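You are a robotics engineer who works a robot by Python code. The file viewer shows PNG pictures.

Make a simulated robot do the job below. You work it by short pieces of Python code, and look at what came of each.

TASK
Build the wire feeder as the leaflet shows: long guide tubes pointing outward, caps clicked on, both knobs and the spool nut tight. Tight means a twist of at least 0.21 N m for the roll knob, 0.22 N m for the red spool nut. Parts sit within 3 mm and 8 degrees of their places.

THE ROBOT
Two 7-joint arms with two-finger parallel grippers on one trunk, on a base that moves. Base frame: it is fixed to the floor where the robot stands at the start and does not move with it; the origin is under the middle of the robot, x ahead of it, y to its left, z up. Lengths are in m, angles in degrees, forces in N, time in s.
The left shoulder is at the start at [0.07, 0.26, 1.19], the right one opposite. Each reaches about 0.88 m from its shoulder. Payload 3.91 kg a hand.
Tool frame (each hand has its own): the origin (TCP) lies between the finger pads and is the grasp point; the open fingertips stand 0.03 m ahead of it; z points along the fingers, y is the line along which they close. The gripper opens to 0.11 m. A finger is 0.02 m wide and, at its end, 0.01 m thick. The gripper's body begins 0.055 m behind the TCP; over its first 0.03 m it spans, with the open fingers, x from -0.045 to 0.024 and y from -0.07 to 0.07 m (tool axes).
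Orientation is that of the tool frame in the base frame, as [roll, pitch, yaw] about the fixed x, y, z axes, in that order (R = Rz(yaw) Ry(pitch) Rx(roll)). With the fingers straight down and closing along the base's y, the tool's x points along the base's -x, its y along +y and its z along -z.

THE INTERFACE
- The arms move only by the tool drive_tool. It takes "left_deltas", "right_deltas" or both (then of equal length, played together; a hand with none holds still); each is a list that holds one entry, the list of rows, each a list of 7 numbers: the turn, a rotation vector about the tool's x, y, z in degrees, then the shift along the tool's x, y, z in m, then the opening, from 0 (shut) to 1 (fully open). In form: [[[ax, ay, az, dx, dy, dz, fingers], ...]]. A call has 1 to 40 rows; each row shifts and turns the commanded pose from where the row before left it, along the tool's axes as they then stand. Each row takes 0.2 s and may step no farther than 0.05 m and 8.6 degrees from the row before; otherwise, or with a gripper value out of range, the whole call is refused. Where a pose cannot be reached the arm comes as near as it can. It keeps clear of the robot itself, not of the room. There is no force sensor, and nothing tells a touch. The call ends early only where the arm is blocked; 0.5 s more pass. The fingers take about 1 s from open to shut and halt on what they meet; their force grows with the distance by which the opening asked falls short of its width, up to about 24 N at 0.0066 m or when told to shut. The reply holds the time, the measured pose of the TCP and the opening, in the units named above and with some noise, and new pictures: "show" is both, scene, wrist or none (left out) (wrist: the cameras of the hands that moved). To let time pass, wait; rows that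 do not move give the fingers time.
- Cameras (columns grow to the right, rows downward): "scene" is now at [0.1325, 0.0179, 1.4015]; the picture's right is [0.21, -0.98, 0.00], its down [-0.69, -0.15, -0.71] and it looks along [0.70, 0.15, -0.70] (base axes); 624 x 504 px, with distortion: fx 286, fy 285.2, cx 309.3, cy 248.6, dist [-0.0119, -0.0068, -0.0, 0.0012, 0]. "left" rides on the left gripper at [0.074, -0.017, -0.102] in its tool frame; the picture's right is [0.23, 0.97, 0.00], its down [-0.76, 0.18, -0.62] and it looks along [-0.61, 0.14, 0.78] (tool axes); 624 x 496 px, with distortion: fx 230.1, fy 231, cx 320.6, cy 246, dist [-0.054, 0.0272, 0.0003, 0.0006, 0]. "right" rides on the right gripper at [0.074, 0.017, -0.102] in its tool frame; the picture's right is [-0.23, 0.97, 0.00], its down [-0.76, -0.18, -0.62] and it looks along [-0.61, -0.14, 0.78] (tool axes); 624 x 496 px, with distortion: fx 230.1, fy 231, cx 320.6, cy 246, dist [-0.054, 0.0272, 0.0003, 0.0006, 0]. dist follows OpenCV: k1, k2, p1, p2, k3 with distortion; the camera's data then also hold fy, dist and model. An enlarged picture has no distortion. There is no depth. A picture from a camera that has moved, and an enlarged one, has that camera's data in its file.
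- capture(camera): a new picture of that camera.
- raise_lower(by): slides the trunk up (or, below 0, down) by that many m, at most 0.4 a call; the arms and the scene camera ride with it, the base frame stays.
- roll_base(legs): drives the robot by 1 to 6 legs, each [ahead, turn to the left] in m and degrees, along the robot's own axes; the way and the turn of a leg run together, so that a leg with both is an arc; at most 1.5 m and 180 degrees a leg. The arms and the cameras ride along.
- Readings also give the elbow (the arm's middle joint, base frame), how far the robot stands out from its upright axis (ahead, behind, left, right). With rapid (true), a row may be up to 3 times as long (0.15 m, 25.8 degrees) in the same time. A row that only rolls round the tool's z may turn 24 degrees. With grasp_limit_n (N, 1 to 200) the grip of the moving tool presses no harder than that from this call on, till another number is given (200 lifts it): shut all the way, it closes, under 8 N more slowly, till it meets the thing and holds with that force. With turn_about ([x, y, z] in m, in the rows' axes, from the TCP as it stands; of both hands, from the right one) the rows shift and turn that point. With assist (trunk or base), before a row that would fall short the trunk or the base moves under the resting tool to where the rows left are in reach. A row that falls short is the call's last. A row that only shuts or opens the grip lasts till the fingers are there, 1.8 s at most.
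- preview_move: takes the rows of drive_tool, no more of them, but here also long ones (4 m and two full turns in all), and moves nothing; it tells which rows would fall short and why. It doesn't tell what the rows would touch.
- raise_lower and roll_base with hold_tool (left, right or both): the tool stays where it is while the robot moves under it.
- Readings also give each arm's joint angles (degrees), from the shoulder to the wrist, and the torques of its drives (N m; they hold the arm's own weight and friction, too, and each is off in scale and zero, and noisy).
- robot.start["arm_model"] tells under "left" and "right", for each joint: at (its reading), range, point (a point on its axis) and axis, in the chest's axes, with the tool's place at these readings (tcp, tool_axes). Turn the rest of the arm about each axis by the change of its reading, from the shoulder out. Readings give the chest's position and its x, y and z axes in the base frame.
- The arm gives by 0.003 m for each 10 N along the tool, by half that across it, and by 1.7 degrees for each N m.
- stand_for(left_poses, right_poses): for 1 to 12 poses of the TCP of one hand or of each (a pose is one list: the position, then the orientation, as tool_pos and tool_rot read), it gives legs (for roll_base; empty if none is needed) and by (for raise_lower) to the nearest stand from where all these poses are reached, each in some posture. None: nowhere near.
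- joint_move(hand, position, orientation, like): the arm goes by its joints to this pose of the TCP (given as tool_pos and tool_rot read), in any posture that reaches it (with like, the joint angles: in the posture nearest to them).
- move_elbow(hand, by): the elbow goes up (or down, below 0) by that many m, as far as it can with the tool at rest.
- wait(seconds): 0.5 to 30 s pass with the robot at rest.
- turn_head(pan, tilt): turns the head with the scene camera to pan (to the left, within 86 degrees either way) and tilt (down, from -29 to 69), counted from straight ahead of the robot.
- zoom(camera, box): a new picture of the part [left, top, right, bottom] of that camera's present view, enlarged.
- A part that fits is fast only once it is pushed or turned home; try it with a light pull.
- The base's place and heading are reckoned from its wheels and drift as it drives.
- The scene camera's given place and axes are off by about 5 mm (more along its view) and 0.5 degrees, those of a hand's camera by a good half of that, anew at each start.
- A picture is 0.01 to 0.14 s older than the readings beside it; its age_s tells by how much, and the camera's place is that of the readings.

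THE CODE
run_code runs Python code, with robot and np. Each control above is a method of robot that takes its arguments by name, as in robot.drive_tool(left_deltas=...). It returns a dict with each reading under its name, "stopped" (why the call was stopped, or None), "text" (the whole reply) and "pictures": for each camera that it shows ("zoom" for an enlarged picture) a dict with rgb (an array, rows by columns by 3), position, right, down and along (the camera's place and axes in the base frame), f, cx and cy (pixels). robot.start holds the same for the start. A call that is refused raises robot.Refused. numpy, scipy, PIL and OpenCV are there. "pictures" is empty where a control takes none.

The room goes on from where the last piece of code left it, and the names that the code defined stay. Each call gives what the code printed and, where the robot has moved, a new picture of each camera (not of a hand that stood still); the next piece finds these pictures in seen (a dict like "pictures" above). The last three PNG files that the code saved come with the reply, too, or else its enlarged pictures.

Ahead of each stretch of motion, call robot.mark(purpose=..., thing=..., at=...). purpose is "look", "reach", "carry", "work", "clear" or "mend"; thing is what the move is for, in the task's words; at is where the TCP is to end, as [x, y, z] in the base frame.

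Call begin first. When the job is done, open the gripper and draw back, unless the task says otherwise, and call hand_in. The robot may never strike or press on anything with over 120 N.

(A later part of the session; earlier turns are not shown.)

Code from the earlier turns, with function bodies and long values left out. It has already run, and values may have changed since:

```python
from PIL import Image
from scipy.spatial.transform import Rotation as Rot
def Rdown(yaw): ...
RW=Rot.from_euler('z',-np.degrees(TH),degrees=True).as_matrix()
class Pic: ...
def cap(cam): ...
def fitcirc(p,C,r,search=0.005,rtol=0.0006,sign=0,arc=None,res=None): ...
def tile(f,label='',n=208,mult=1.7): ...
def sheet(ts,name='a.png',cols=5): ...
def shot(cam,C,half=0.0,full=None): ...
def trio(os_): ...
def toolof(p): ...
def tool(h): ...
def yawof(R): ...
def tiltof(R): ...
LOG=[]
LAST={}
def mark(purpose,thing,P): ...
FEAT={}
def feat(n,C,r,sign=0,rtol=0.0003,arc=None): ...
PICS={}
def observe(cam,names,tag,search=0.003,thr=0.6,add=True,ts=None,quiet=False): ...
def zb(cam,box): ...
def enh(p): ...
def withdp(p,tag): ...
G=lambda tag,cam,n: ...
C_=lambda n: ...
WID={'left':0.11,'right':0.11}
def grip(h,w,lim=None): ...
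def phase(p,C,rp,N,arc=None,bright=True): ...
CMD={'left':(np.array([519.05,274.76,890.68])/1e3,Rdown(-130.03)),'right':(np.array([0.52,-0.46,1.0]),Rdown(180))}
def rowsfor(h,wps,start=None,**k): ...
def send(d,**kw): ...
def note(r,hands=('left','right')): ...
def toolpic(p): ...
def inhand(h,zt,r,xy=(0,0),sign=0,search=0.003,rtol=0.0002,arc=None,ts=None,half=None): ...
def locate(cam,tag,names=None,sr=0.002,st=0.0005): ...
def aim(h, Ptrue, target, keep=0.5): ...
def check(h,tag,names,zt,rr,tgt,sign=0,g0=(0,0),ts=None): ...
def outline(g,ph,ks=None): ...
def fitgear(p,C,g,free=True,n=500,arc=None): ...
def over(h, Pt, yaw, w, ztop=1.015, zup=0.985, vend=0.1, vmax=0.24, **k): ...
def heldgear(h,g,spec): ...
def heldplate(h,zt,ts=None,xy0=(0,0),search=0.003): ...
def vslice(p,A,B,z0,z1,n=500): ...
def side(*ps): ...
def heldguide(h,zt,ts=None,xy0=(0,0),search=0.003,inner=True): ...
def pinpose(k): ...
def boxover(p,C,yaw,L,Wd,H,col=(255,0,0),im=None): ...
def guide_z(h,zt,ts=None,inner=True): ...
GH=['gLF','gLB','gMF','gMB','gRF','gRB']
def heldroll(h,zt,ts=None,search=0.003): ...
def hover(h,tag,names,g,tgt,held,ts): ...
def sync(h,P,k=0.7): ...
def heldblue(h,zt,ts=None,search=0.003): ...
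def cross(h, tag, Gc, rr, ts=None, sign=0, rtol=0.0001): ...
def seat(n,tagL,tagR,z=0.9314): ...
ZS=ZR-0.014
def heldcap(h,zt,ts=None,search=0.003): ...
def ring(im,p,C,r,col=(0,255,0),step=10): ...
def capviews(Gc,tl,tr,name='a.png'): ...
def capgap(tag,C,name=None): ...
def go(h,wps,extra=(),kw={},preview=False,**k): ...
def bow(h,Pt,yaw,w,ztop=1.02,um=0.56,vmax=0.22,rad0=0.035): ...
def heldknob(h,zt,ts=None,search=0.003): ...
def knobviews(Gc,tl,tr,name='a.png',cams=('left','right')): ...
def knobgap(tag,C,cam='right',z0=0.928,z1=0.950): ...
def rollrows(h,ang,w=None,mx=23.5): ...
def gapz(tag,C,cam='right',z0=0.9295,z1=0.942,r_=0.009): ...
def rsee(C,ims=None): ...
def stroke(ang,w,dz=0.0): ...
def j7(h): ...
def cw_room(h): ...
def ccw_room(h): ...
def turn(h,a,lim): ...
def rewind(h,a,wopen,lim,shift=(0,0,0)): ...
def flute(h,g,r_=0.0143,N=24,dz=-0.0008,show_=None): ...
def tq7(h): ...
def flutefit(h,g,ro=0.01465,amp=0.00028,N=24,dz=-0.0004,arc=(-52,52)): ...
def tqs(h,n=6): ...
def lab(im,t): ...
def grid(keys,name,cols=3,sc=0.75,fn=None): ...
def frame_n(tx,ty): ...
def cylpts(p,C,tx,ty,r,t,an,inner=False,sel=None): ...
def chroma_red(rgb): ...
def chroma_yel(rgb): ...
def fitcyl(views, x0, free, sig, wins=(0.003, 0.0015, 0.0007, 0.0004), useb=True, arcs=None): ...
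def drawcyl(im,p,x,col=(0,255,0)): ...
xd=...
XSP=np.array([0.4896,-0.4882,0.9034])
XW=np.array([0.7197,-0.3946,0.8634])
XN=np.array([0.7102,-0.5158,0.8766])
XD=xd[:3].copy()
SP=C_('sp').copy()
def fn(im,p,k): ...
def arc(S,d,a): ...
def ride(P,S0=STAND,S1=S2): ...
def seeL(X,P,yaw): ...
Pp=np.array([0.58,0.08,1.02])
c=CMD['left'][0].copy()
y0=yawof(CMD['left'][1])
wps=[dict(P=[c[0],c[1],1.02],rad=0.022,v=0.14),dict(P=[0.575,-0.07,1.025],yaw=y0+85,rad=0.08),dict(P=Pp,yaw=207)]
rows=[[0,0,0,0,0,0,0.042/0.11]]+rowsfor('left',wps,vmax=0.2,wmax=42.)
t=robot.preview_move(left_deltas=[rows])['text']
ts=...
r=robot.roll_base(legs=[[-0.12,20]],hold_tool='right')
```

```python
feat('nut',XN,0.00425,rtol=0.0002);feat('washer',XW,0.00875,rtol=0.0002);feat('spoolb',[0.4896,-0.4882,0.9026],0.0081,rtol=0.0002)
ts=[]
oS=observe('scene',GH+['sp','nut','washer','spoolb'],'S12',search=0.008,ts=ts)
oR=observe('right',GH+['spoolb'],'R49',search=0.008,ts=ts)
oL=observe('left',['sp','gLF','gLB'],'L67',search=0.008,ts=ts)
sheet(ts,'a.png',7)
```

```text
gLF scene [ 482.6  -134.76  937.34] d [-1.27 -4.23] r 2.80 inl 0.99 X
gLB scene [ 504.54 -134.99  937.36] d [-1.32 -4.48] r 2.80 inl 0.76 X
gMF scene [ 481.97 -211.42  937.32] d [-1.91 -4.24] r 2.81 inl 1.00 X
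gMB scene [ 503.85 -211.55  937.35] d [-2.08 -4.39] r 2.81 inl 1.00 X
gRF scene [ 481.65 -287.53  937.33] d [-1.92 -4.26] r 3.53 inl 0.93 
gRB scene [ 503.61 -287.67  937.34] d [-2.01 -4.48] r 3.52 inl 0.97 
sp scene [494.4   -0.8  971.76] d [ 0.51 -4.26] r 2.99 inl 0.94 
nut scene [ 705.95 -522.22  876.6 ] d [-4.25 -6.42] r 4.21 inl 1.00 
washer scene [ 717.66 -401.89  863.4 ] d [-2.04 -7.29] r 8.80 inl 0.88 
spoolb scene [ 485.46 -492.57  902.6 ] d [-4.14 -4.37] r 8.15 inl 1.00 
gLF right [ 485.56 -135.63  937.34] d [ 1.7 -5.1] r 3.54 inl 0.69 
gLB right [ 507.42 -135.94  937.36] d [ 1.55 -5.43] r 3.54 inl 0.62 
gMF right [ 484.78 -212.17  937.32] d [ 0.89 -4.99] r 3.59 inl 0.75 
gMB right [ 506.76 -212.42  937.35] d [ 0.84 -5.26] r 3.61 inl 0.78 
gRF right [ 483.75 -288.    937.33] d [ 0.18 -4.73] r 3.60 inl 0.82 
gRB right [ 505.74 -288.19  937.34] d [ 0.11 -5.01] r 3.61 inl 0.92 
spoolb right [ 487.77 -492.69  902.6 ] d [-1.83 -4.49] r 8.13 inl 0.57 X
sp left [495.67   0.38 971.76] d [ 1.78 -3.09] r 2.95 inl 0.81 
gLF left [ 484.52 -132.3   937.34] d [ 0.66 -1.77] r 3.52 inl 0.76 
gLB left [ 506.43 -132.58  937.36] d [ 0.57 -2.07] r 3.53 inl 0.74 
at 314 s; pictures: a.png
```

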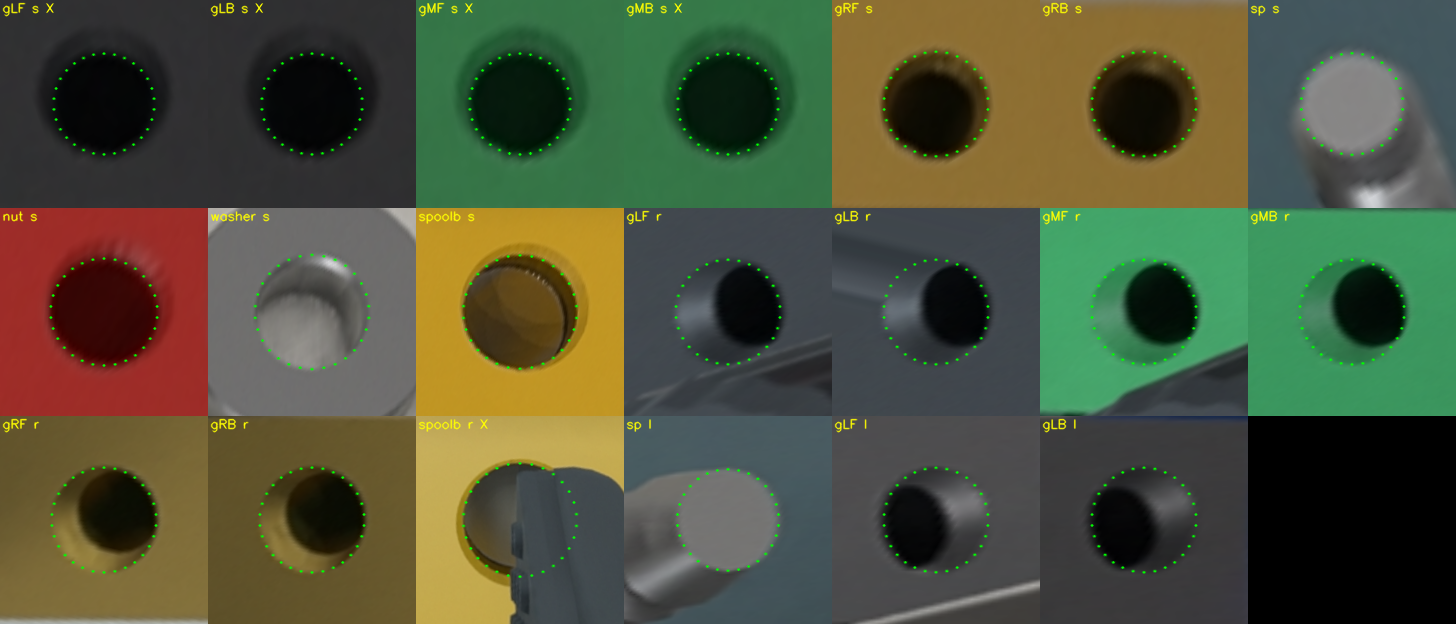

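```python
RW_old=RW.copy();Rt=Rot.from_euler('z',-0.55,degrees=True).as_matrix();X0=np.array([0.484,-0.283,0]);dd=np.array([-0.0005,-0.0046,0])
RW=Rt.T@RW_old;TW=X0-Rt.T@(X0+dd)
_old_init=Pic.__init__
def _init(s,p,cam):
    _old_init(s,p,cam);s.t0=s.t0+TW
Pic.__init__=_init
def mark(purpose,thing,P): robot.mark(purpose=purpose,thing=thing,at=[round(float(x),4) for x in RW.T@(np.array(P,float)-TW)])
def basepose(P,R): return list(map(float,RW.T@(np.array(P)-TW))),list(map(float,Rot.from_matrix(RW.T@R).as_euler('xyz',degrees=True)))
locate.__defaults__=(None,0.002,0.001)
cp=RW@np.array(LAST['chest position'])+TW;STAND=[cp[0],cp[1],41.55-22.6+0.55,cp[2]];print(STAND)
observe('scene',GH+['sp','nut','washer','spoolb'],'S13',search=0.004);locate('scene','S13')
observe('right',GH+['spoolb'],'R50',search=0.004);Pr,Rr=locate('right','R50')
observe('left',['sp','gLF','gLB'],'L68',search=0.004);Pl,Rl=locate('left','L68')
print('right true',np.round(Pr*1e3,2),yawof(Rr),tiltof(Rr),'reported',np.round(tool('right')[0]*1e3,2),yawof(tool('right')[1]),tiltof(tool('right')[1]))
print('left true',np.round(Pl*1e3,2),yawof(Rl),tiltof(Rl))
print([np.round((l['P']-l['cmd'][0])*1e3,1) for l in LOG if l['h']=='right' and 'cmd' in l][-12:])
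```

```text
[np.float64(0.016359647434517326), np.float64(-0.194671405903412), 19.499999999999996, np.float64(1.2479)]
gLF scene [ 481.62 -130.17  937.34] d [-2.25  0.36] r 2.82 inl 0.94 X
gLB scene [ 503.53 -130.21  937.36] d [-2.33  0.3 ] r 2.79 inl 1.00 X
gMF scene [ 482.53 -206.99  937.32] d [-1.35  0.19] r 3.45 inl 0.53 X
gMB scene [ 503.6  -206.74  937.35] d [-2.32  0.42] r 2.81 inl 1.00 X
gRF scene [ 482.18 -282.96  937.33] d [-1.39  0.31] r 3.52 inl 0.92 
gRB scene [ 504.19 -282.77  937.34] d [-1.44  0.41] r 3.50 inl 0.93 
sp scene [492.17   3.87 971.76] d [-1.72  0.4 ] r 2.99 inl 1.00 
nut scene [ 708.72 -515.48  876.6 ] d [-1.48  0.32] r 4.19 inl 1.00 
washer scene [ 719.27 -395.08  863.4 ] d [-0.43 -0.48] r 8.81 inl 0.89 
spoolb scene [ 487.9  -487.92  902.6 ] d [-1.7   0.28] r 8.15 inl 1.00 
locate scene S13 deg [ 0.03 -0.03 -0.  ] mm [ 1.34 -0.63 -0.22] {'gRF': 0.11, 'gRB': 0.08, 'sp': 0.08, 'nut': 0.02, 'washer': 0.97, 'spoolb': 0.22}
gLF right [ 484.59 -131.03  937.34] d [ 0.73 -0.5 ] r 3.55 inl 0.67 
gLB right [ 506.44 -131.09  937.36] d [ 0.58 -0.58] r 3.54 inl 0.61 
gMF right [ 484.53 -207.55  937.32] d [ 0.64 -0.37] r 3.60 inl 0.78 
gMB right [ 506.51 -207.6   937.35] d [ 0.58 -0.44] r 3.61 inl 0.82 
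gRF right [ 484.26 -283.42  937.33] d [ 0.7  -0.15] r 3.58 inl 0.88 
gRB right [ 506.23 -283.36  937.34] d [ 0.61 -0.18] r 3.61 inl 0.86 
spoolb right [ 490.22 -488.02  902.6 ] d [0.62 0.18] r 8.13 inl 0.57 X
locate right R50 deg [-0.01  0.01  0.01] mm [-0.28 -0.35  0.52] {'gLF': 0.07, 'gLB': 0.04, 'gMF': 0.03, 'gMB': 0.05, 'gRF': 0.04, 'gRB': 0.01}
sp left [493.4    5.12 971.76] d [-0.49  1.65] r 2.96 inl 0.82 
gLF left [ 483.53 -127.7   937.34] d [-0.33  2.83] r 3.54 inl 0.76 
gLB left [ 505.41 -127.69  937.36] d [-0.45  2.81] r 3.52 inl 0.76 
locate left L68 deg [-0.12  0.01 -0.06] mm [0.03 0.36 0.41] {'sp': 0.04, 'gLF': 0.02, 'gLB': 0.02}
right true [ 518.21 -459.66  999.72] 179.93979681199573 [0.1797 0.0926] reported [ 518.51 -459.27  999.19] 179.9270657173157 [0.1879 0.1037]
left true [ 345.3   197.44 1019.17] -132.65201920191697 [ 0.3317 -0.2401]
[array([-1.1, -0.3, -0.5]), array([-1.3, -0.4, -0.5]), array([-1.3, -0.4, -0.4]), array([-1.2, -0.8, -0.6]), array([-1.5, -0.3, -0.4]), array([-1.4, -0.7, -0.5]), array([-1.7, -0.4, -0.3]), array([-1.5, -0.3, -0.4]), array([-1.1, -1.6,  0.6]), array([-1.9, -0.3, -0.7]), array([-1.7, -0.7, -0.7]), array([-2. , -0.6, -0.7])]
at 314 s; pictures: 2372_zoom.png, 2373_zoom.png, 2374_zoom.png
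```

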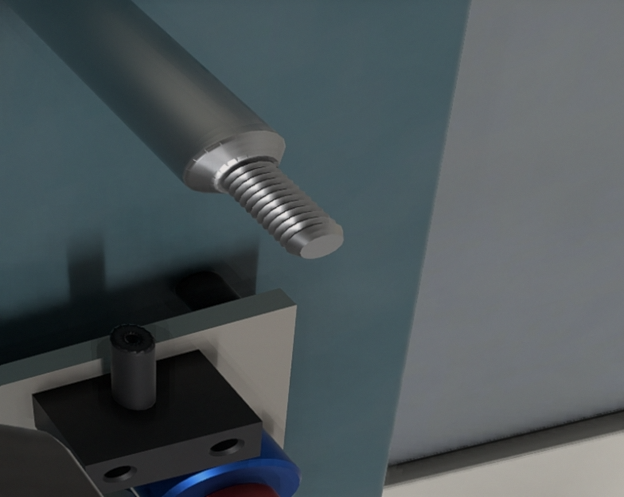

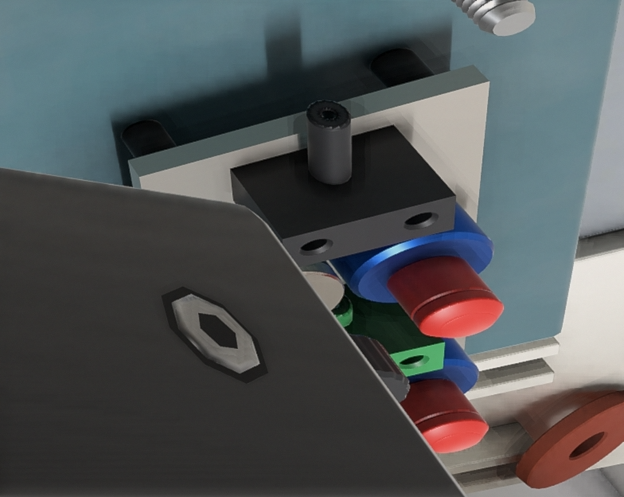

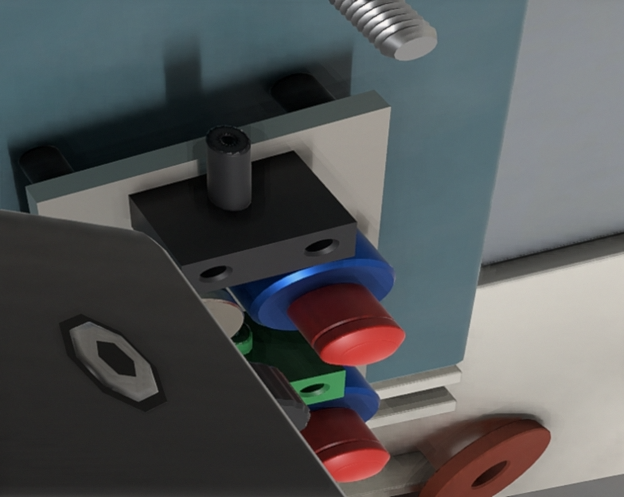

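```python
CMD['right']=(np.array([0.5194,-0.4593,1.0000]),Rdown(179.95));CMD['left']=(Pl+[0.0008,0.0003,0.0004],Rdown(yawof(Rl)))
nD=frame_n(xd[3],xd[4])[2];ax=np.cross([0,0,1],nD);RD=Rot.from_rotvec(ax/np.linalg.norm(ax)*np.arccos(nD[2])).as_matrix()@Rdown(180)
TD=XD-0.002*nD+nD*(0.0299-0.0045);print(TD)
mark('reach','red disc',TD)
pre=TD+0.025*nD
r=go('right',[dict(P=TD+0.085*nD,R=RD,w=0.068,rad=0.05),dict(P=pre,v=0.12)],vmax=0.2)
p=shot('right',XD,0.036);PICS['R51','right','disc']=p
x1=fitcyl([p],xd,[0,1],chroma_red);x2=fitcyl([p],x1,[0,1,2,3,4],chroma_red,wins=(0.0007,0.0004))
P,R=tool('right');print('disc in tool',np.round(R.T@(x1[:3]-P)*1e3,2),np.round(R.T@(x2[:3]-P)*1e3,2))
im=enh(p).copy();drawcyl(im,p,x1);Image.fromarray(im).save('a.png')
```

```text
[ 0.6216 -0.4946  0.893 ]
right P [ 627.01 -493.51  915.54] yaw 179.97 tilt [-16.16  -0.22] w 0.0674 
   q [102.4, 49.8, -132.5, 80.5, -70.0, 25.4, -42.9] tq [16.68, -1.56, 3.81, -2.03, -0.4, 0.57, -0.27]
   meas-cmd mm [-1.85  0.96 -1.35] deg [ 0.07 -0.41 -0.01] rows 9 dt 2.4
C [ 615.97 -493.63  870.56] tilt deg [16.79  0.31] ro,ri,t [26.91  8.02  4.14] [(48, 0.13), (86, 0.14)]
C [ 614.79 -493.52  868.79] tilt deg [17.52  0.03] ro,ri,t [26.91  8.02  4.14] [(90, 0.06), (89, 0.16)]
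disc in tool [ 2.1  -0.06 46.27] [ 1.46 -0.18 48.31]
at 317 s; pictures: scene, right, a.png
```

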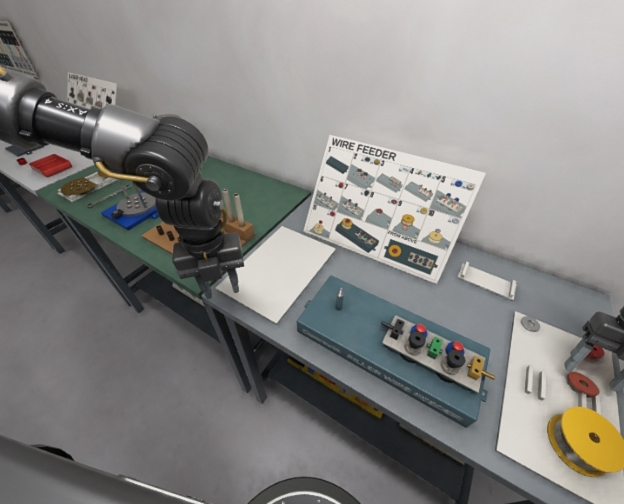

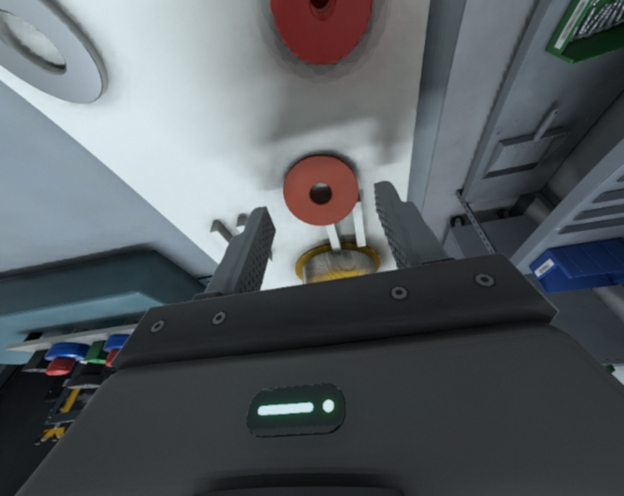

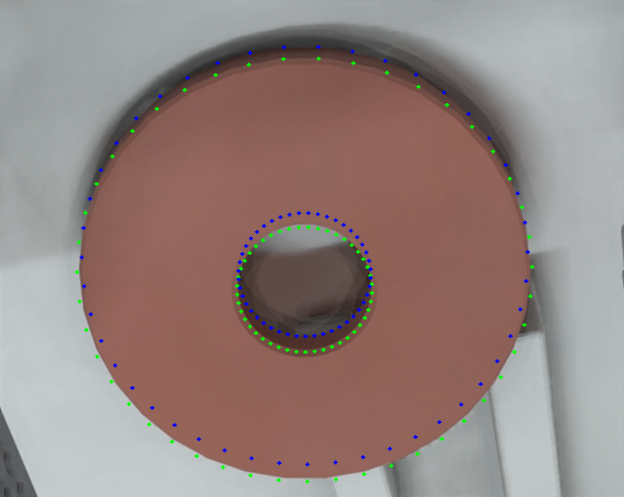

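```python
c,Rc=CMD['right']
r=go('right',[dict(P=c+Rc@np.array([0.0015,-0.0001,0.0248]),w=0.064,v=0.05)],extra=[[0,0,0,0,0,0,0]],kw=dict(grasp_limit_n=15))
def heldcyl(h,x0,sig,free=[0,1,2,3,4],wins=(0.002,0.001,0.0005),name='a.png',useb=True):
    f=cap(h);P,R=toolof(f);g=np.array([-x0[0],x0[1],-x0[2]]);p0=shot(h,P+R@g,x0[5]*1.25,f);p=toolpic(p0)
    x=fitcyl([p],x0,free,sig,wins=wins,useb=useb);im=enh(p).copy();drawcyl(im,p,x);Image.fromarray(im).save(name);return x
xh=heldcyl('right',[0,0,-0.0234,0,0,0.02691,0.00802,0.00414],chroma_red)
```

```text
right P [ 621.61 -495.1   892.85] yaw -180.00 tilt [-16.2   -0.12] w 0.0522 
   q [99.1, 49.8, -131.9, 80.3, -67.5, 23.9, -42.2] tq [16.36, -2.04, 3.98, -2.28, -0.35, 0.54, -0.28]
   meas-cmd mm [-1.52 -0.61  0.13] deg [ 0.17 -0.37 -0.  ] rows 5 dt 2.2
C [  0.15   0.09 -23.31] tilt deg [-0.79  0.16] ro,ri,t [26.91  8.02  4.14] [(86, 0.05), (89, 0.17)]
at 319 s; pictures: scene, right, a.png
```

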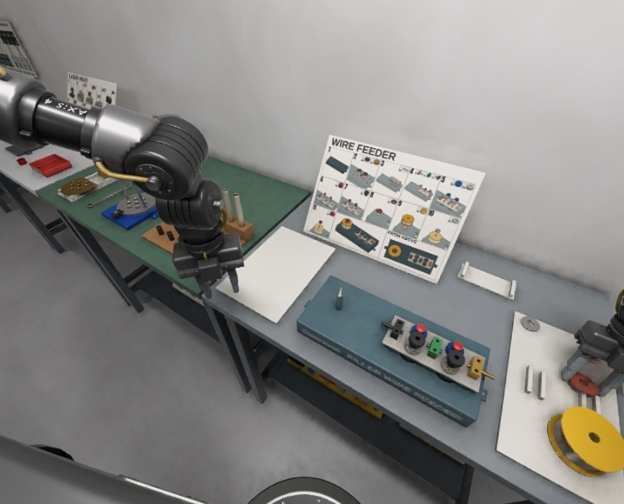

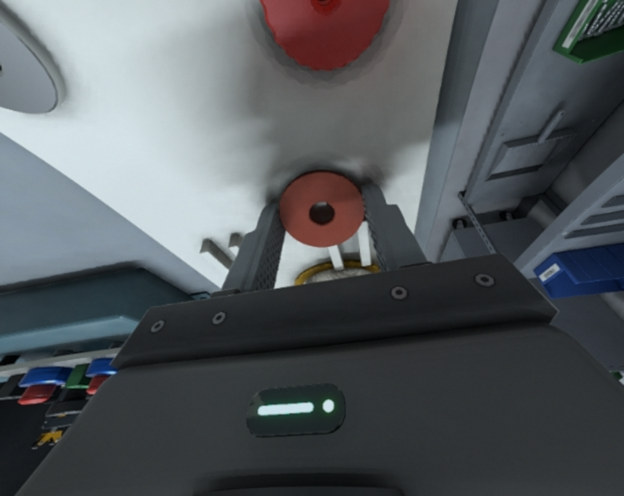

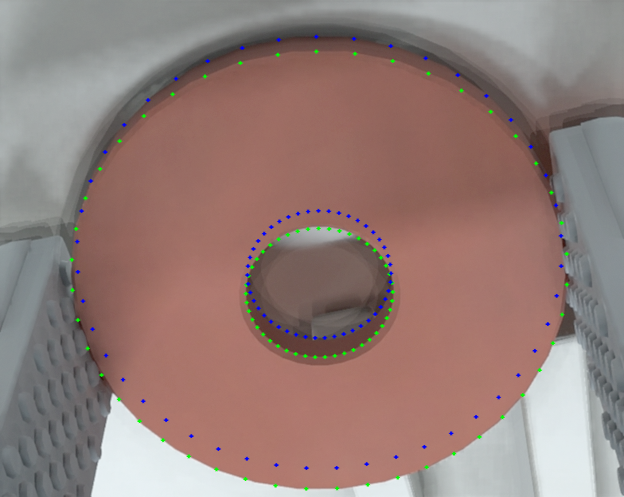

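```python
ZU=0.8996
mark('carry','red disc',[SP[0],SP[1],ZU+0.031])
c,Rc=CMD['right'];H=np.array([SP[0]+0.001,SP[1],SP[2]+0.005+0.0274])
wps=[dict(P=c+0.03*nD,v=0.12,rad=0.015),dict(P=[0.615,-0.46,1.02],R=Rdown(178),rad=0.07),dict(P=[H[0],H[1],1.025],yaw=170,rad=0.02),dict(P=H,v=0.08)]
r=go('right',wps,vmax=0.24,kw=dict(grasp_limit_n=15))
xh=heldcyl('right',xh,chroma_red,name='b.png')
ts=[];observe('right',GH+['sp'],'R52',search=0.004,ts=ts);P,R=locate('right','R52')
Gc=P+R@np.array([-xh[0],xh[1],-xh[2]]);print('disc top',np.round(Gc*1e3,2),'target-part',np.round((SP-Gc)[:2]*1e3,2),'true-cmd',np.round((P-CMD['right'][0])*1e3,2),tiltof(R));sheet(ts,'a.png',7)
side(shot('left',SP,0.04),shot('scene',SP,0.04)).save('c.png')
```

```text
right P [ 492.38    3.97 1006.1 ] yaw 170.12 tilt [0.35 0.04] w 0.0522 
   q [106.1, -6.9, -112.0, 82.7, -68.3, 18.4, 29.4] tq [19.58, 3.88, 5.37, -2.31, 0.03, 0.27, -0.19]
   meas-cmd mm [-2.51  0.5   1.94] deg [ 0.04 -0.35  0.13] rows 19 dt 4.2
C [  0.32   0.01 -23.84] tilt deg [-1.7   0.16] ro,ri,t [26.91  8.02  4.14] [(90, 0.07), (90, 0.26)]
gLF right [ 482.18 -131.32  937.34] d [-1.68 -0.79] r 3.69 inl 0.74 
gLB right [ 504.45 -131.27  937.36] d [-1.41 -0.77] r 3.69 inl 0.85 
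sp right [492.41   7.42 971.76] d [-1.48  3.95] r 2.87 inl 0.25 X
locate right R52 deg [ 0.03 -0.06  0.02] mm [ 0.89  0.04 -0.98] {'gLF': 0.06, 'gLB': 0.05}
disc top [493.21   4.1  981.22] target-part [ 0.67 -0.64] true-cmd [-1.53  0.56  0.9 ] [0.4071 0.0684]
at 323 s; pictures: scene, right, b.png, a.png, c.png
```

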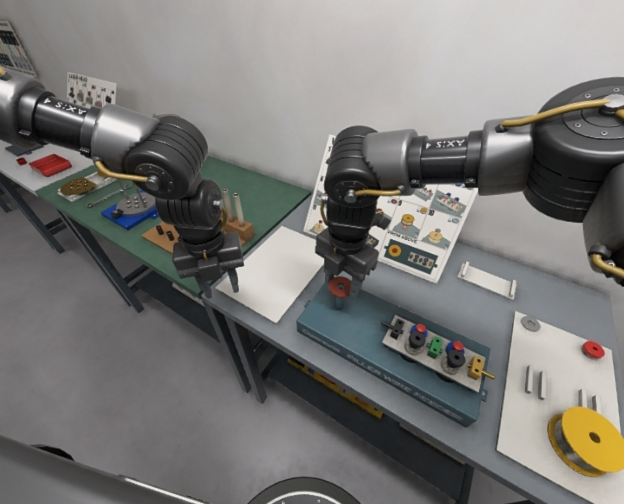

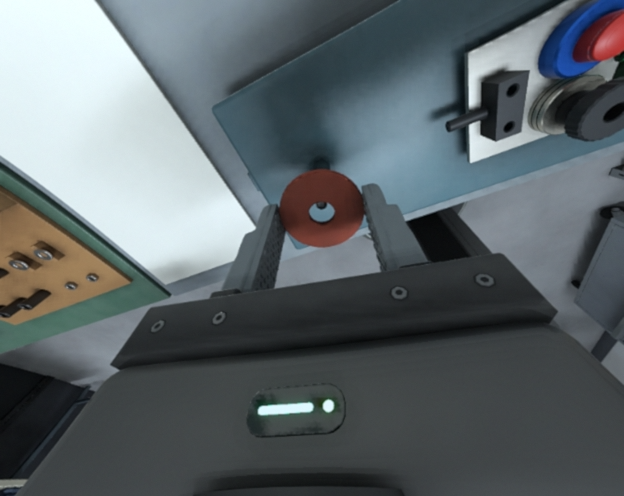

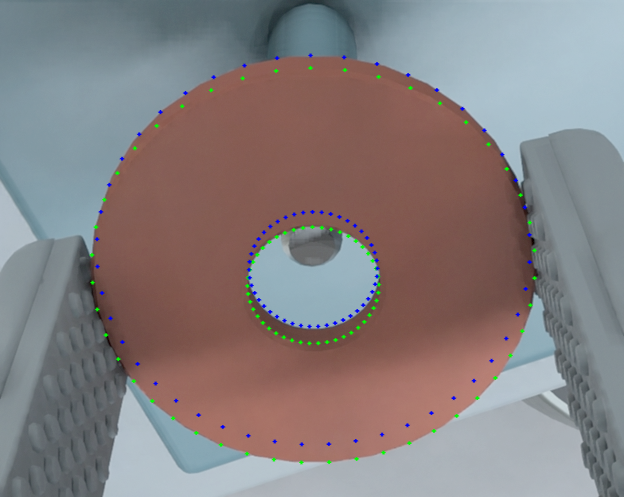

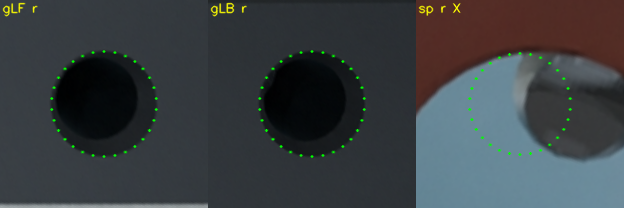

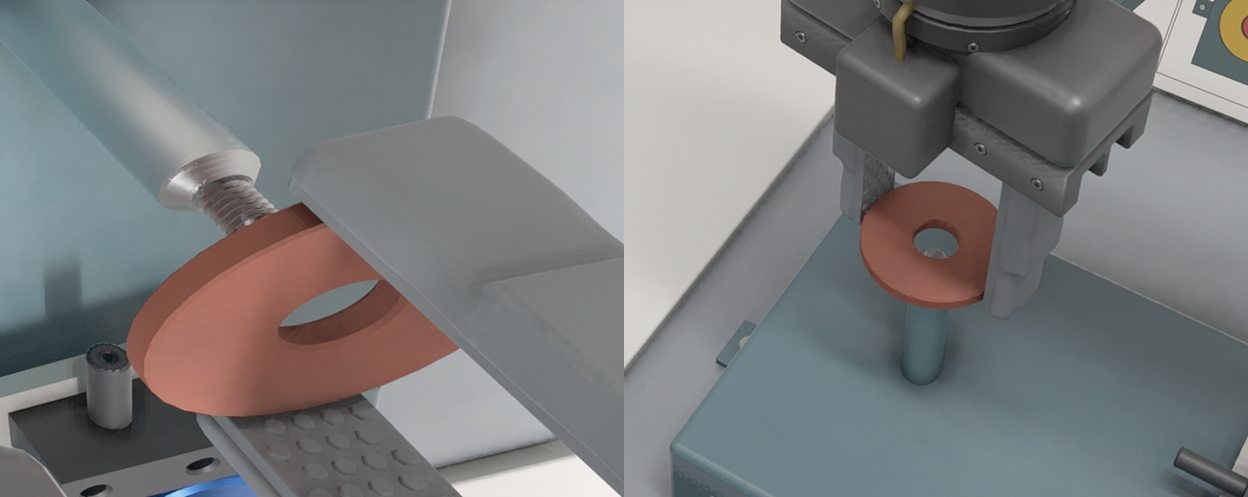

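```python
c=CMD['right'][0].copy()
r=go('right',[dict(P=[c[0]+0.0005,c[1]-0.0005,0.9555+0.0279-0.0009],v=0.05)],kw=dict(grasp_limit_n=15))
xh=heldcyl('right',xh,chroma_red,name='b.png',useb=False)
ts=[];observe('right',GH+['sp'],'R53',search=0.004,ts=ts);P,R=locate('right','R53')
Gc=P+R@np.array([-xh[0],xh[1],-xh[2]]);print('disc top',np.round(Gc*1e3,2),'target-part',np.round((SP-Gc)[:2]*1e3,2),'true-cmd',np.round((P-CMD['right'][0])*1e3,2),tiltof(R));sheet(ts,'a.png',7)
side(shot('left',SP-[0,0,0.015],0.04),shot('scene',SP,0.04)).save('c.png')
```

```text
right P [493.99   3.36 982.88] yaw 170.03 tilt [0.39 0.1 ] w 0.0522 
   q [104.5, -7.2, -114.2, 82.4, -66.0, 17.2, 29.6] tq [19.49, 2.96, 5.06, -2.5, -0.08, 0.45, -0.29]
   meas-cmd mm [-1.39  0.39  0.38] deg [ 0.1  -0.39  0.03] rows 3 dt 0.9
C [  0.25   0.04 -23.71] tilt deg [-1.48  0.13] ro,ri,t [26.91  8.02  4.14] [(89, 0.05)]
gLF right [ 482.84 -129.88  937.34] d [-1.02  0.65] r 3.64 inl 0.75 
gLB right [ 504.9  -129.86  937.36] d [-0.96  0.64] r 3.66 inl 0.74 
sp right [493.23   4.27 971.76] d [-0.66  0.8 ] r 3.00 inl 0.78 
locate right R53 deg [ 0.02 -0.05  0.1 ] mm [ 0.6  -0.7  -0.05] {'gLF': 0.03, 'gLB': 0.01, 'sp': 0.03}
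disc top [494.55   2.64 959.08] target-part [-0.66  0.82] true-cmd [-0.76 -0.38  0.29] [0.4314 0.1248]
at 324 s; pictures: scene, right, b.png, a.png, c.png
```

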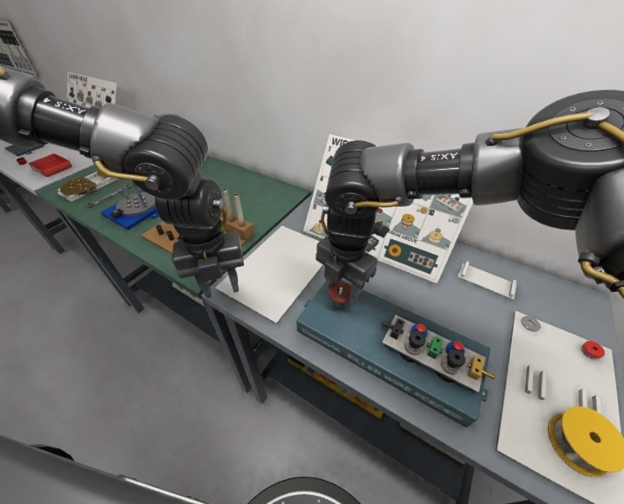

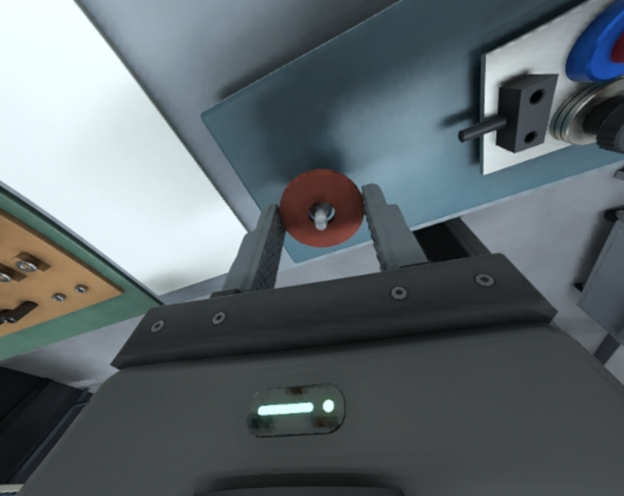

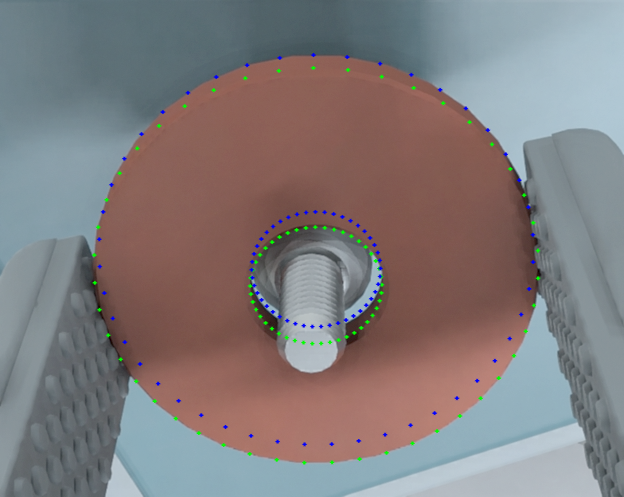

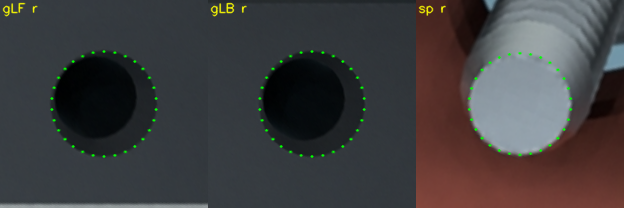

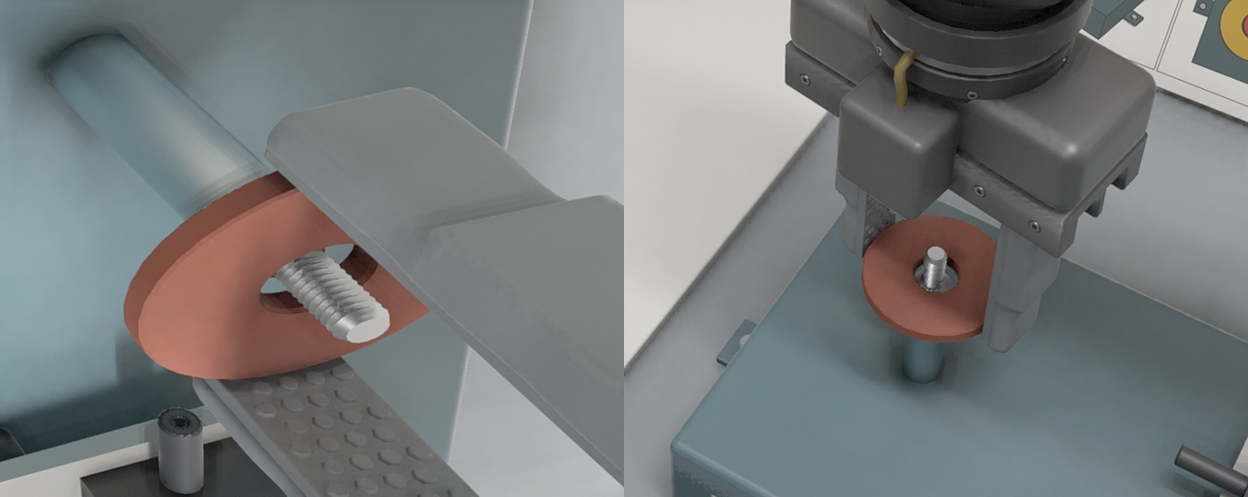

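```python
c=CMD['right'][0].copy();cx=c[:2]+[-0.0005,0.0006]
r=go('right',[dict(P=[*cx,c[2]-0.002],v=0.02,rad=0.001),dict(P=[*cx,c[2]-0.008],v=0.025,rad=0.003),dict(P=[*cx,ZU+0.0299+0.0008],v=0.05)],kw=dict(grasp_limit_n=15))
xh=heldcyl('right',xh,chroma_red,name='b.png',useb=False)
ts=[];observe('right',GH+['sp'],'R54',search=0.004,ts=ts);P,R=locate('right','R54')
Gc=P+R@np.array([-xh[0],xh[1],-xh[2]]);print('disc top',np.round(Gc*1e3,2),'target-part',np.round((SP-Gc)[:2]*1e3,2),'true-cmd',np.round((P-CMD['right'][0])*1e3,2),tiltof(R),CMD['right'][0])
side(shot('left',[*SP[:2],0.905],0.04),shot('scene',[*SP[:2],0.905],0.04)).save('c.png')
```

```text
right P [493.1    2.72 930.67] yaw 170.16 tilt [0.38 0.07] w 0.0522 
   q [98.8, -8.3, -117.0, 79.7, -63.6, 13.1, 28.4] tq [20.07, 2.77, 4.69, -1.99, -0.03, 0.32, -0.2]
   meas-cmd mm [-1.79 -0.85  0.37] deg [ 0.07 -0.38  0.16] rows 8 dt 2.0
C [ -0.09   0.12 -23.12] tilt deg [-0.65  0.08] ro,ri,t [26.91  8.02  4.14] [(78, 0.04)]
sp right [497.08  -0.36 971.76] d [ 3.2  -3.82] r 2.90 inl 0.29 X
locate right R54 deg [0. 0. 0.] mm [0. 0. 0.] {}
disc top [493.31   2.62 907.55] target-part [0.57 0.85] true-cmd [-1.79 -0.85  0.37] [0.3813 0.0677] [0.4949 0.0036 0.9303]
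at 326 s; pictures: scene, right, b.png, c.png
```

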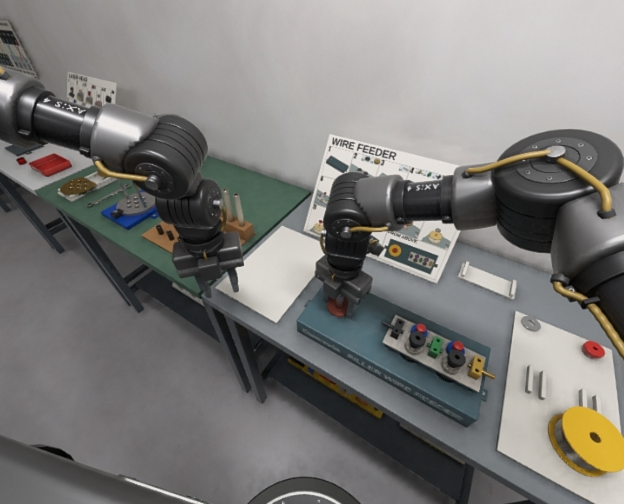

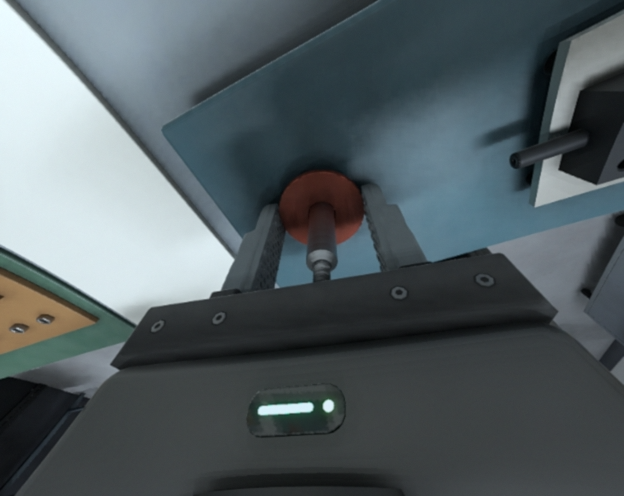

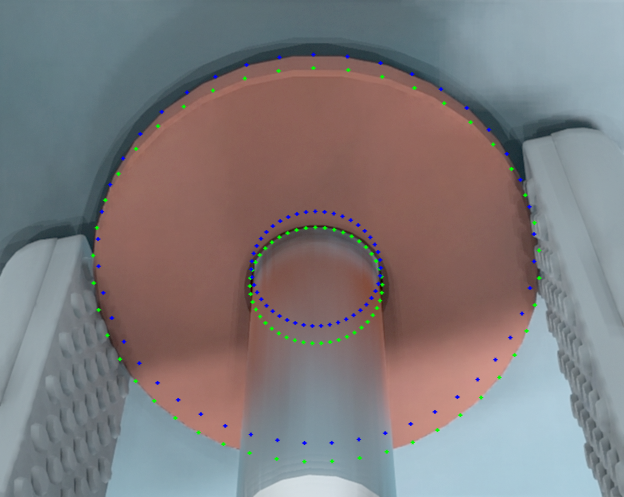

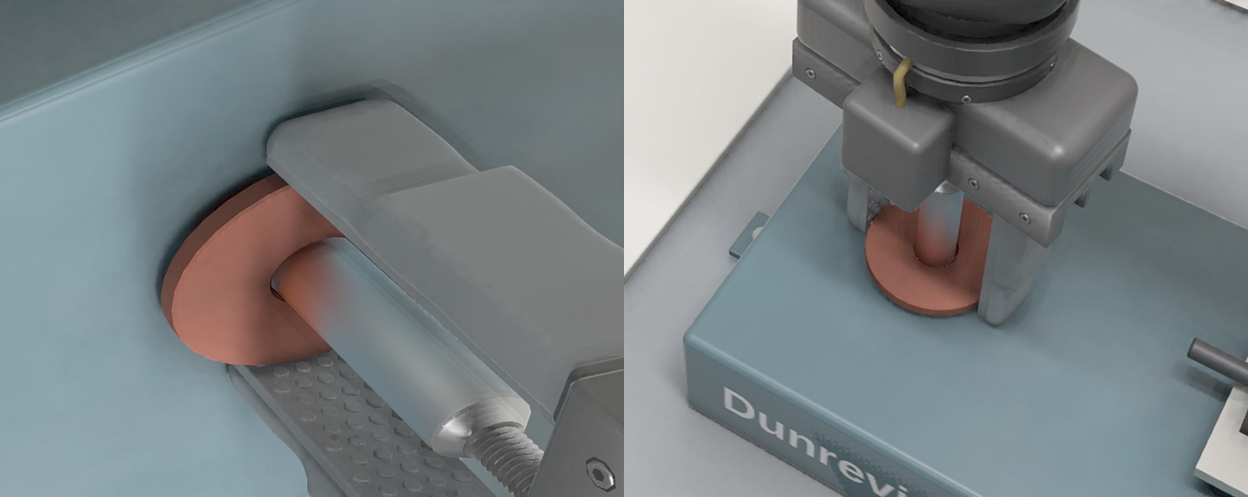

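```python
c=CMD['right'][0].copy()
mark('clear','red disc',[c[0],c[1],1.015])
grip('right',0.063)
TS=np.array([XSP[0],XSP[1],ZS+0.0299+0.0015])
mark('reach','yellow spool',TS)
pre=np.array([XSP[0]+0.001,XSP[1],0.948])
wps=[dict(P=[c[0],c[1],1.02],rad=0.014,v=0.16),dict(P=[0.535,-0.25,1.02],w=0.09,rad=0.12),dict(P=[pre[0]+0.003,pre[1],1.0],w=0.11,rad=0.05),dict(P=pre,v=0.12)]
r=go('right',wps,vmax=0.24)
def spoolfit(h,X,ts=None):
    p=shot(h,X,0.058);f1=fitcirc(p,X,0.0497,search=0.004,rtol=0.0005);p2=shot(h,X,0.012);f2=fitcirc(p2,X-[0,0,0.0008],0.0081,search=0.004,rtol=0.0002)
    if ts is not None: ts+=[tile(f1,mult=1.3,n=400),tile(f2,n=400)]
    print('rim',np.round(f1['C']*1e3,2),'%.2f %.2f'%(f1['r']*1e3,f1['inl']),'bore',np.round(f2['C']*1e3,2),'%.2f %.2f'%(f2['r']*1e3,f2['inl']));return f1,f2
ts=[];f1,f2=spoolfit('right',XSP,ts);sheet(ts)
observe('right',GH+['spoolb'],'R55',search=0.004);P,R=locate('right','R55');print(np.round(P*1e3,2),np.round((P-CMD['right'][0])*1e3,2),tiltof(R))
side(shot('left',[*SP[:2],0.905],0.04),shot('scene',[*SP[:2],0.905],0.04)).save('c.png')
```

```text
right P [492.97   2.71 930.58] yaw 170.15 tilt [0.38 0.08] w 0.0633 
   q [98.8, -8.3, -117.0, 79.7, -63.6, 13.0, 28.4] tq [19.37, 2.01, 4.61, -2.47, -0.11, 0.46, -0.26]
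   meas-cmd mm [-1.92 -0.86  0.28] deg [ 0.08 -0.38  0.15] rows 1 dt 0.5
right P [ 489.28 -489.45  947.6 ] yaw 169.87 tilt [ 0.21 -0.1 ] w 0.1092 
   q [112.5, 71.1, -128.3, 131.2, -72.5, -5.7, -3.5] tq [8.61, -5.35, 4.22, 0.2, -0.01, 0.33, -0.27]
   meas-cmd mm [-1.32 -1.25 -0.4 ] deg [-0.1  -0.21 -0.13] rows 19 dt 4.3
rim [ 488.63 -488.87  903.4 ] 50.01 0.57 bore [ 488.15 -488.72  902.6 ] 8.19 0.94
gMF right [ 482.51 -207.39  937.32] d [-1.38 -0.2 ] r 3.40 inl 0.54 X
gMB right [ 504.32 -207.45  937.35] d [-1.6  -0.29] r 3.60 inl 0.76 
gRF right [ 481.95 -283.36  937.33] d [-1.61 -0.1 ] r 3.61 inl 0.72 
gRB right [ 504.   -283.19  937.34] d [-1.62 -0.01] r 3.64 inl 0.79 
spoolb right [ 488.18 -488.75  902.6 ] d [-1.42 -0.55] r 8.18 inl 0.93 
locate right R55 deg [ 0.05 -0.03 -0.07] mm [ 1.11  0.4  -0.4 ] {'gMB': 0.05, 'gRF': 0.02, 'gRB': 0.06, 'spoolb': 0.01}
[ 490.48 -488.88  947.19] [-0.12 -0.68 -0.81] [ 0.2388 -0.0488]
at 331 s; pictures: scene, right, a.png, c.png
```

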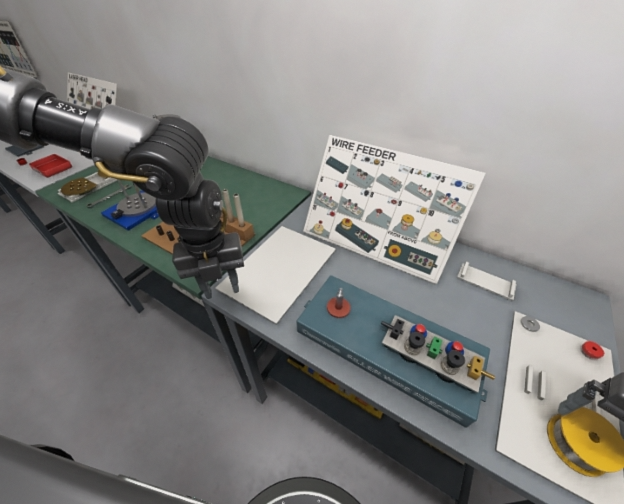

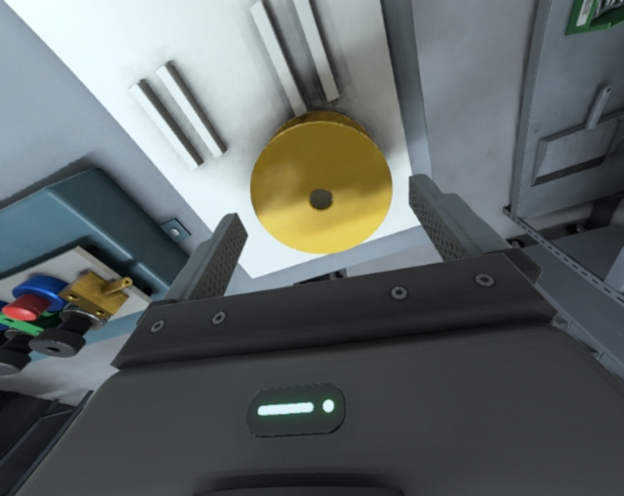

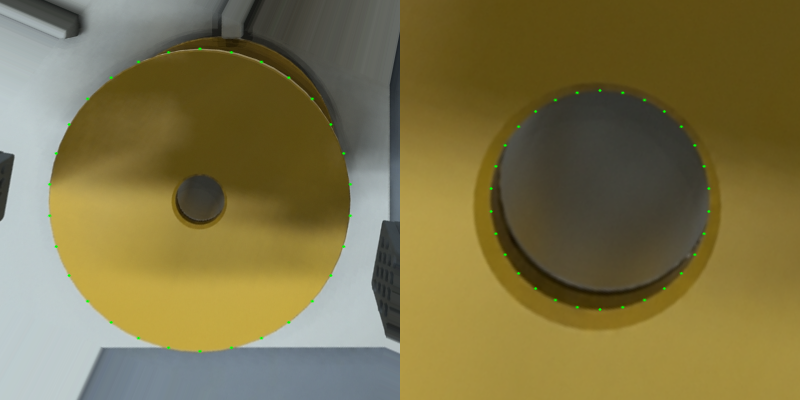

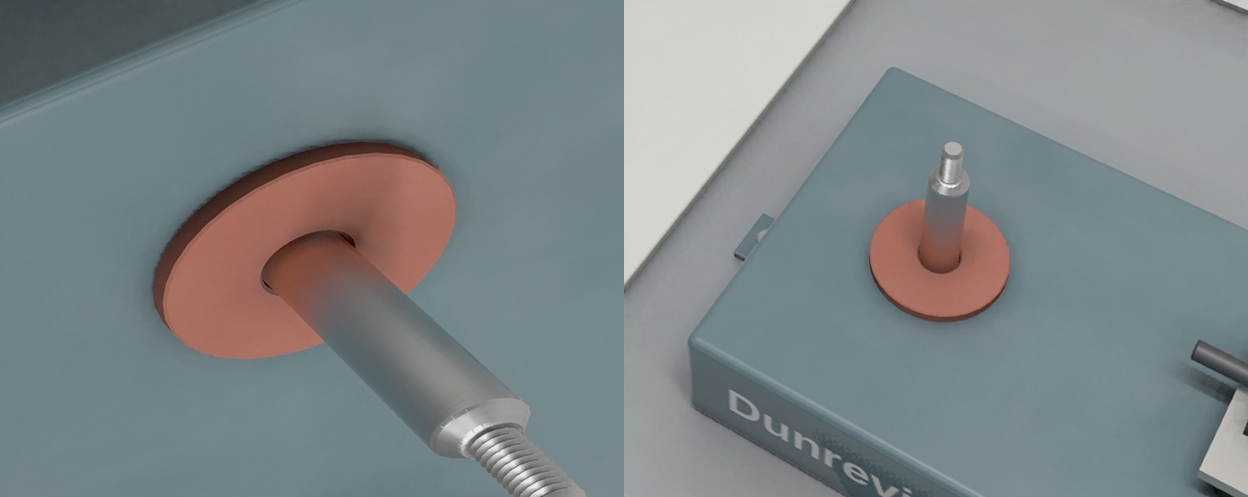

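```python
c=CMD['right'][0].copy();cx=c[:2]+[-0.0007,0.0005]
r=go('right',[dict(P=[*cx,0.935],v=0.07,rad=0.005),dict(P=[*cx,0.8899],v=0.07)],extra=[[0,0,0,0,0,0,0]],kw=dict(grasp_limit_n=200))
ts=[];observe('right',GH+['spoolb'],'R56',search=0.004,ts=ts);P,R=locate('right','R56');print(np.round(P*1e3,2),np.round((P-CMD['right'][0])*1e3,2),tiltof(R))
g,o=inhand('right',-0.0133,0.0082,ts=ts);sheet(ts)
side(shot('scene',XSP-[0,0,0.02],0.07),zb('right',[160,100,480,354])).save('c.png')
```

```text
right P [ 488.72 -487.52  890.36] yaw 169.61 tilt [ 0.2  -0.19] w 0.0996 
   q [99.7, 70.1, -125.3, 126.9, -66.7, -12.8, -7.2] tq [8.66, -3.25, 4.25, 0.99, -0.5, 0.37, -0.16]
   meas-cmd mm [-1.18  0.18  0.46] deg [-0.19 -0.2  -0.39] rows 7 dt 2.6
gRF right [ 484.32 -284.01  937.33] d [ 0.75 -0.74] r 3.58 inl 0.71 
spoolb right [ 490.99 -488.56  902.6 ] d [ 1.39 -0.36] r 7.87 inl 0.43 X
locate right R56 deg [0.01 0.01 0.02] mm [-0.38 -0.08  0.16] {'gRF': 0.0}
[ 488.31 -487.61  890.53] [-1.59  0.09  0.63] [ 0.1935 -0.184 ]
in hand [  1.26   0.34 -13.3 ] r 8.11 inl 0.90
at 334 s; pictures: scene, right, a.png, c.png
```

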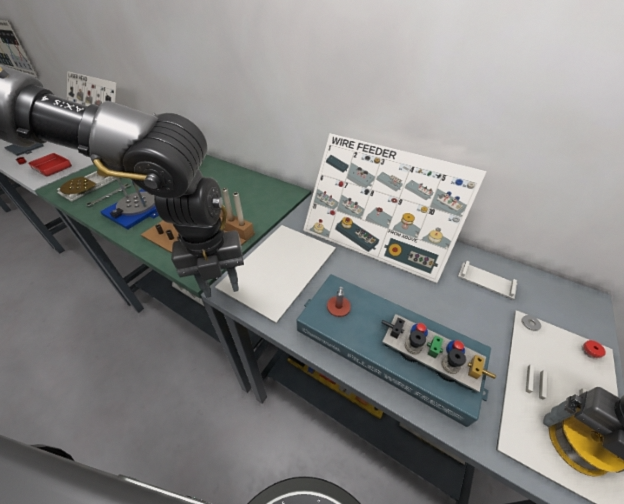

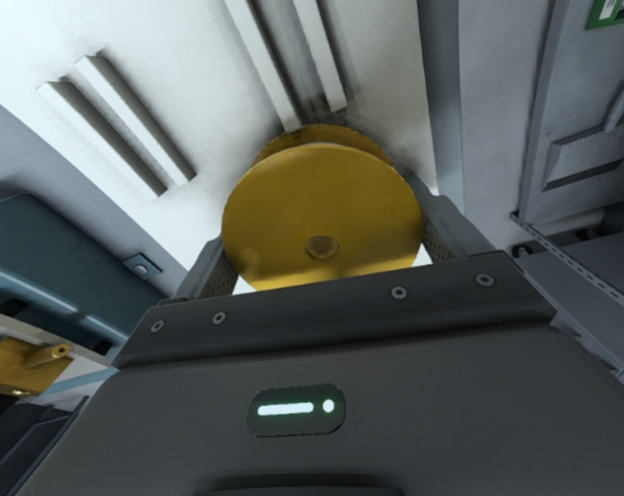

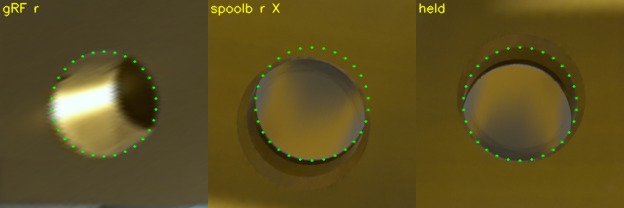

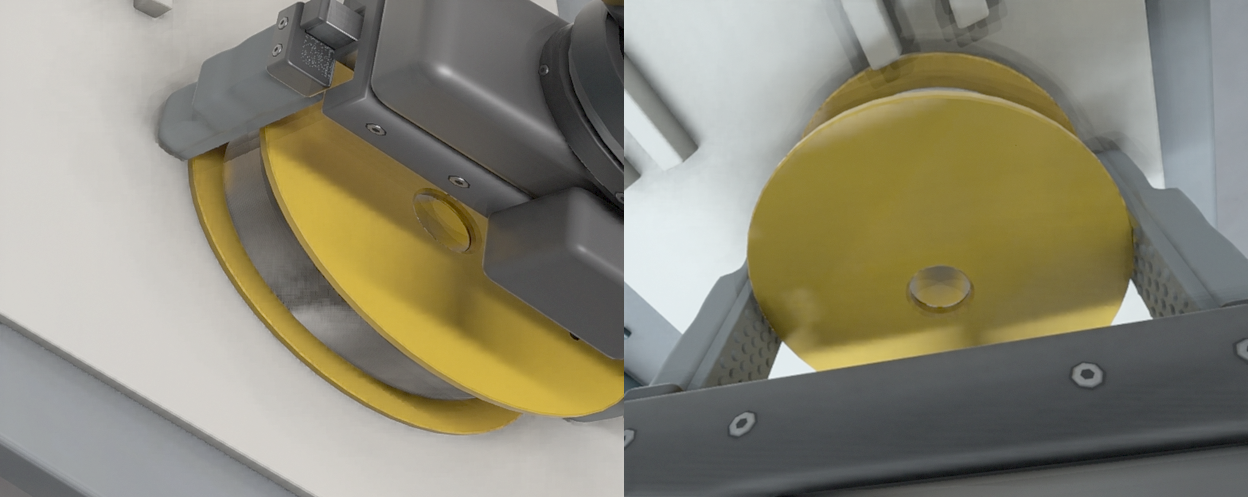

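```python
mark('carry','yellow spool',[SP[0],SP[1],0.9036+0.032])
c=CMD['right'][0].copy();tq0=np.array(LAST['right_joint torques'])
r=go('right',[dict(P=c+[-0.0015,0,0.016],v=0.06,rad=0.006),dict(P=c+[0.002,0,0.04],v=0.1)],kw=dict(grasp_limit_n=200))
ts=[];g,o=inhand('right',-0.0133,0.0082,ts=ts);sheet(ts)
side(shot('scene',XSP+[0,0,0.01],0.075),zb('right',[160,100,480,354])).save('c.png')
```

```text
right P [ 489.08 -486.49  929.84] yaw 169.87 tilt [ 0.1  -0.07] w 0.0996 
   q [105.5, 71.5, -122.3, 130.5, -73.4, -7.7, -3.8] tq [11.29, -4.06, 7.15, 0.82, -0.05, 0.29, -0.15]
   meas-cmd mm [-2.82  1.21 -0.06] deg [-0.07 -0.1  -0.13] rows 4 dt 2.0
in hand [  1.25   0.35 -13.3 ] r 8.11 inl 0.92
at 336 s; pictures: scene, right, a.png, c.png
```

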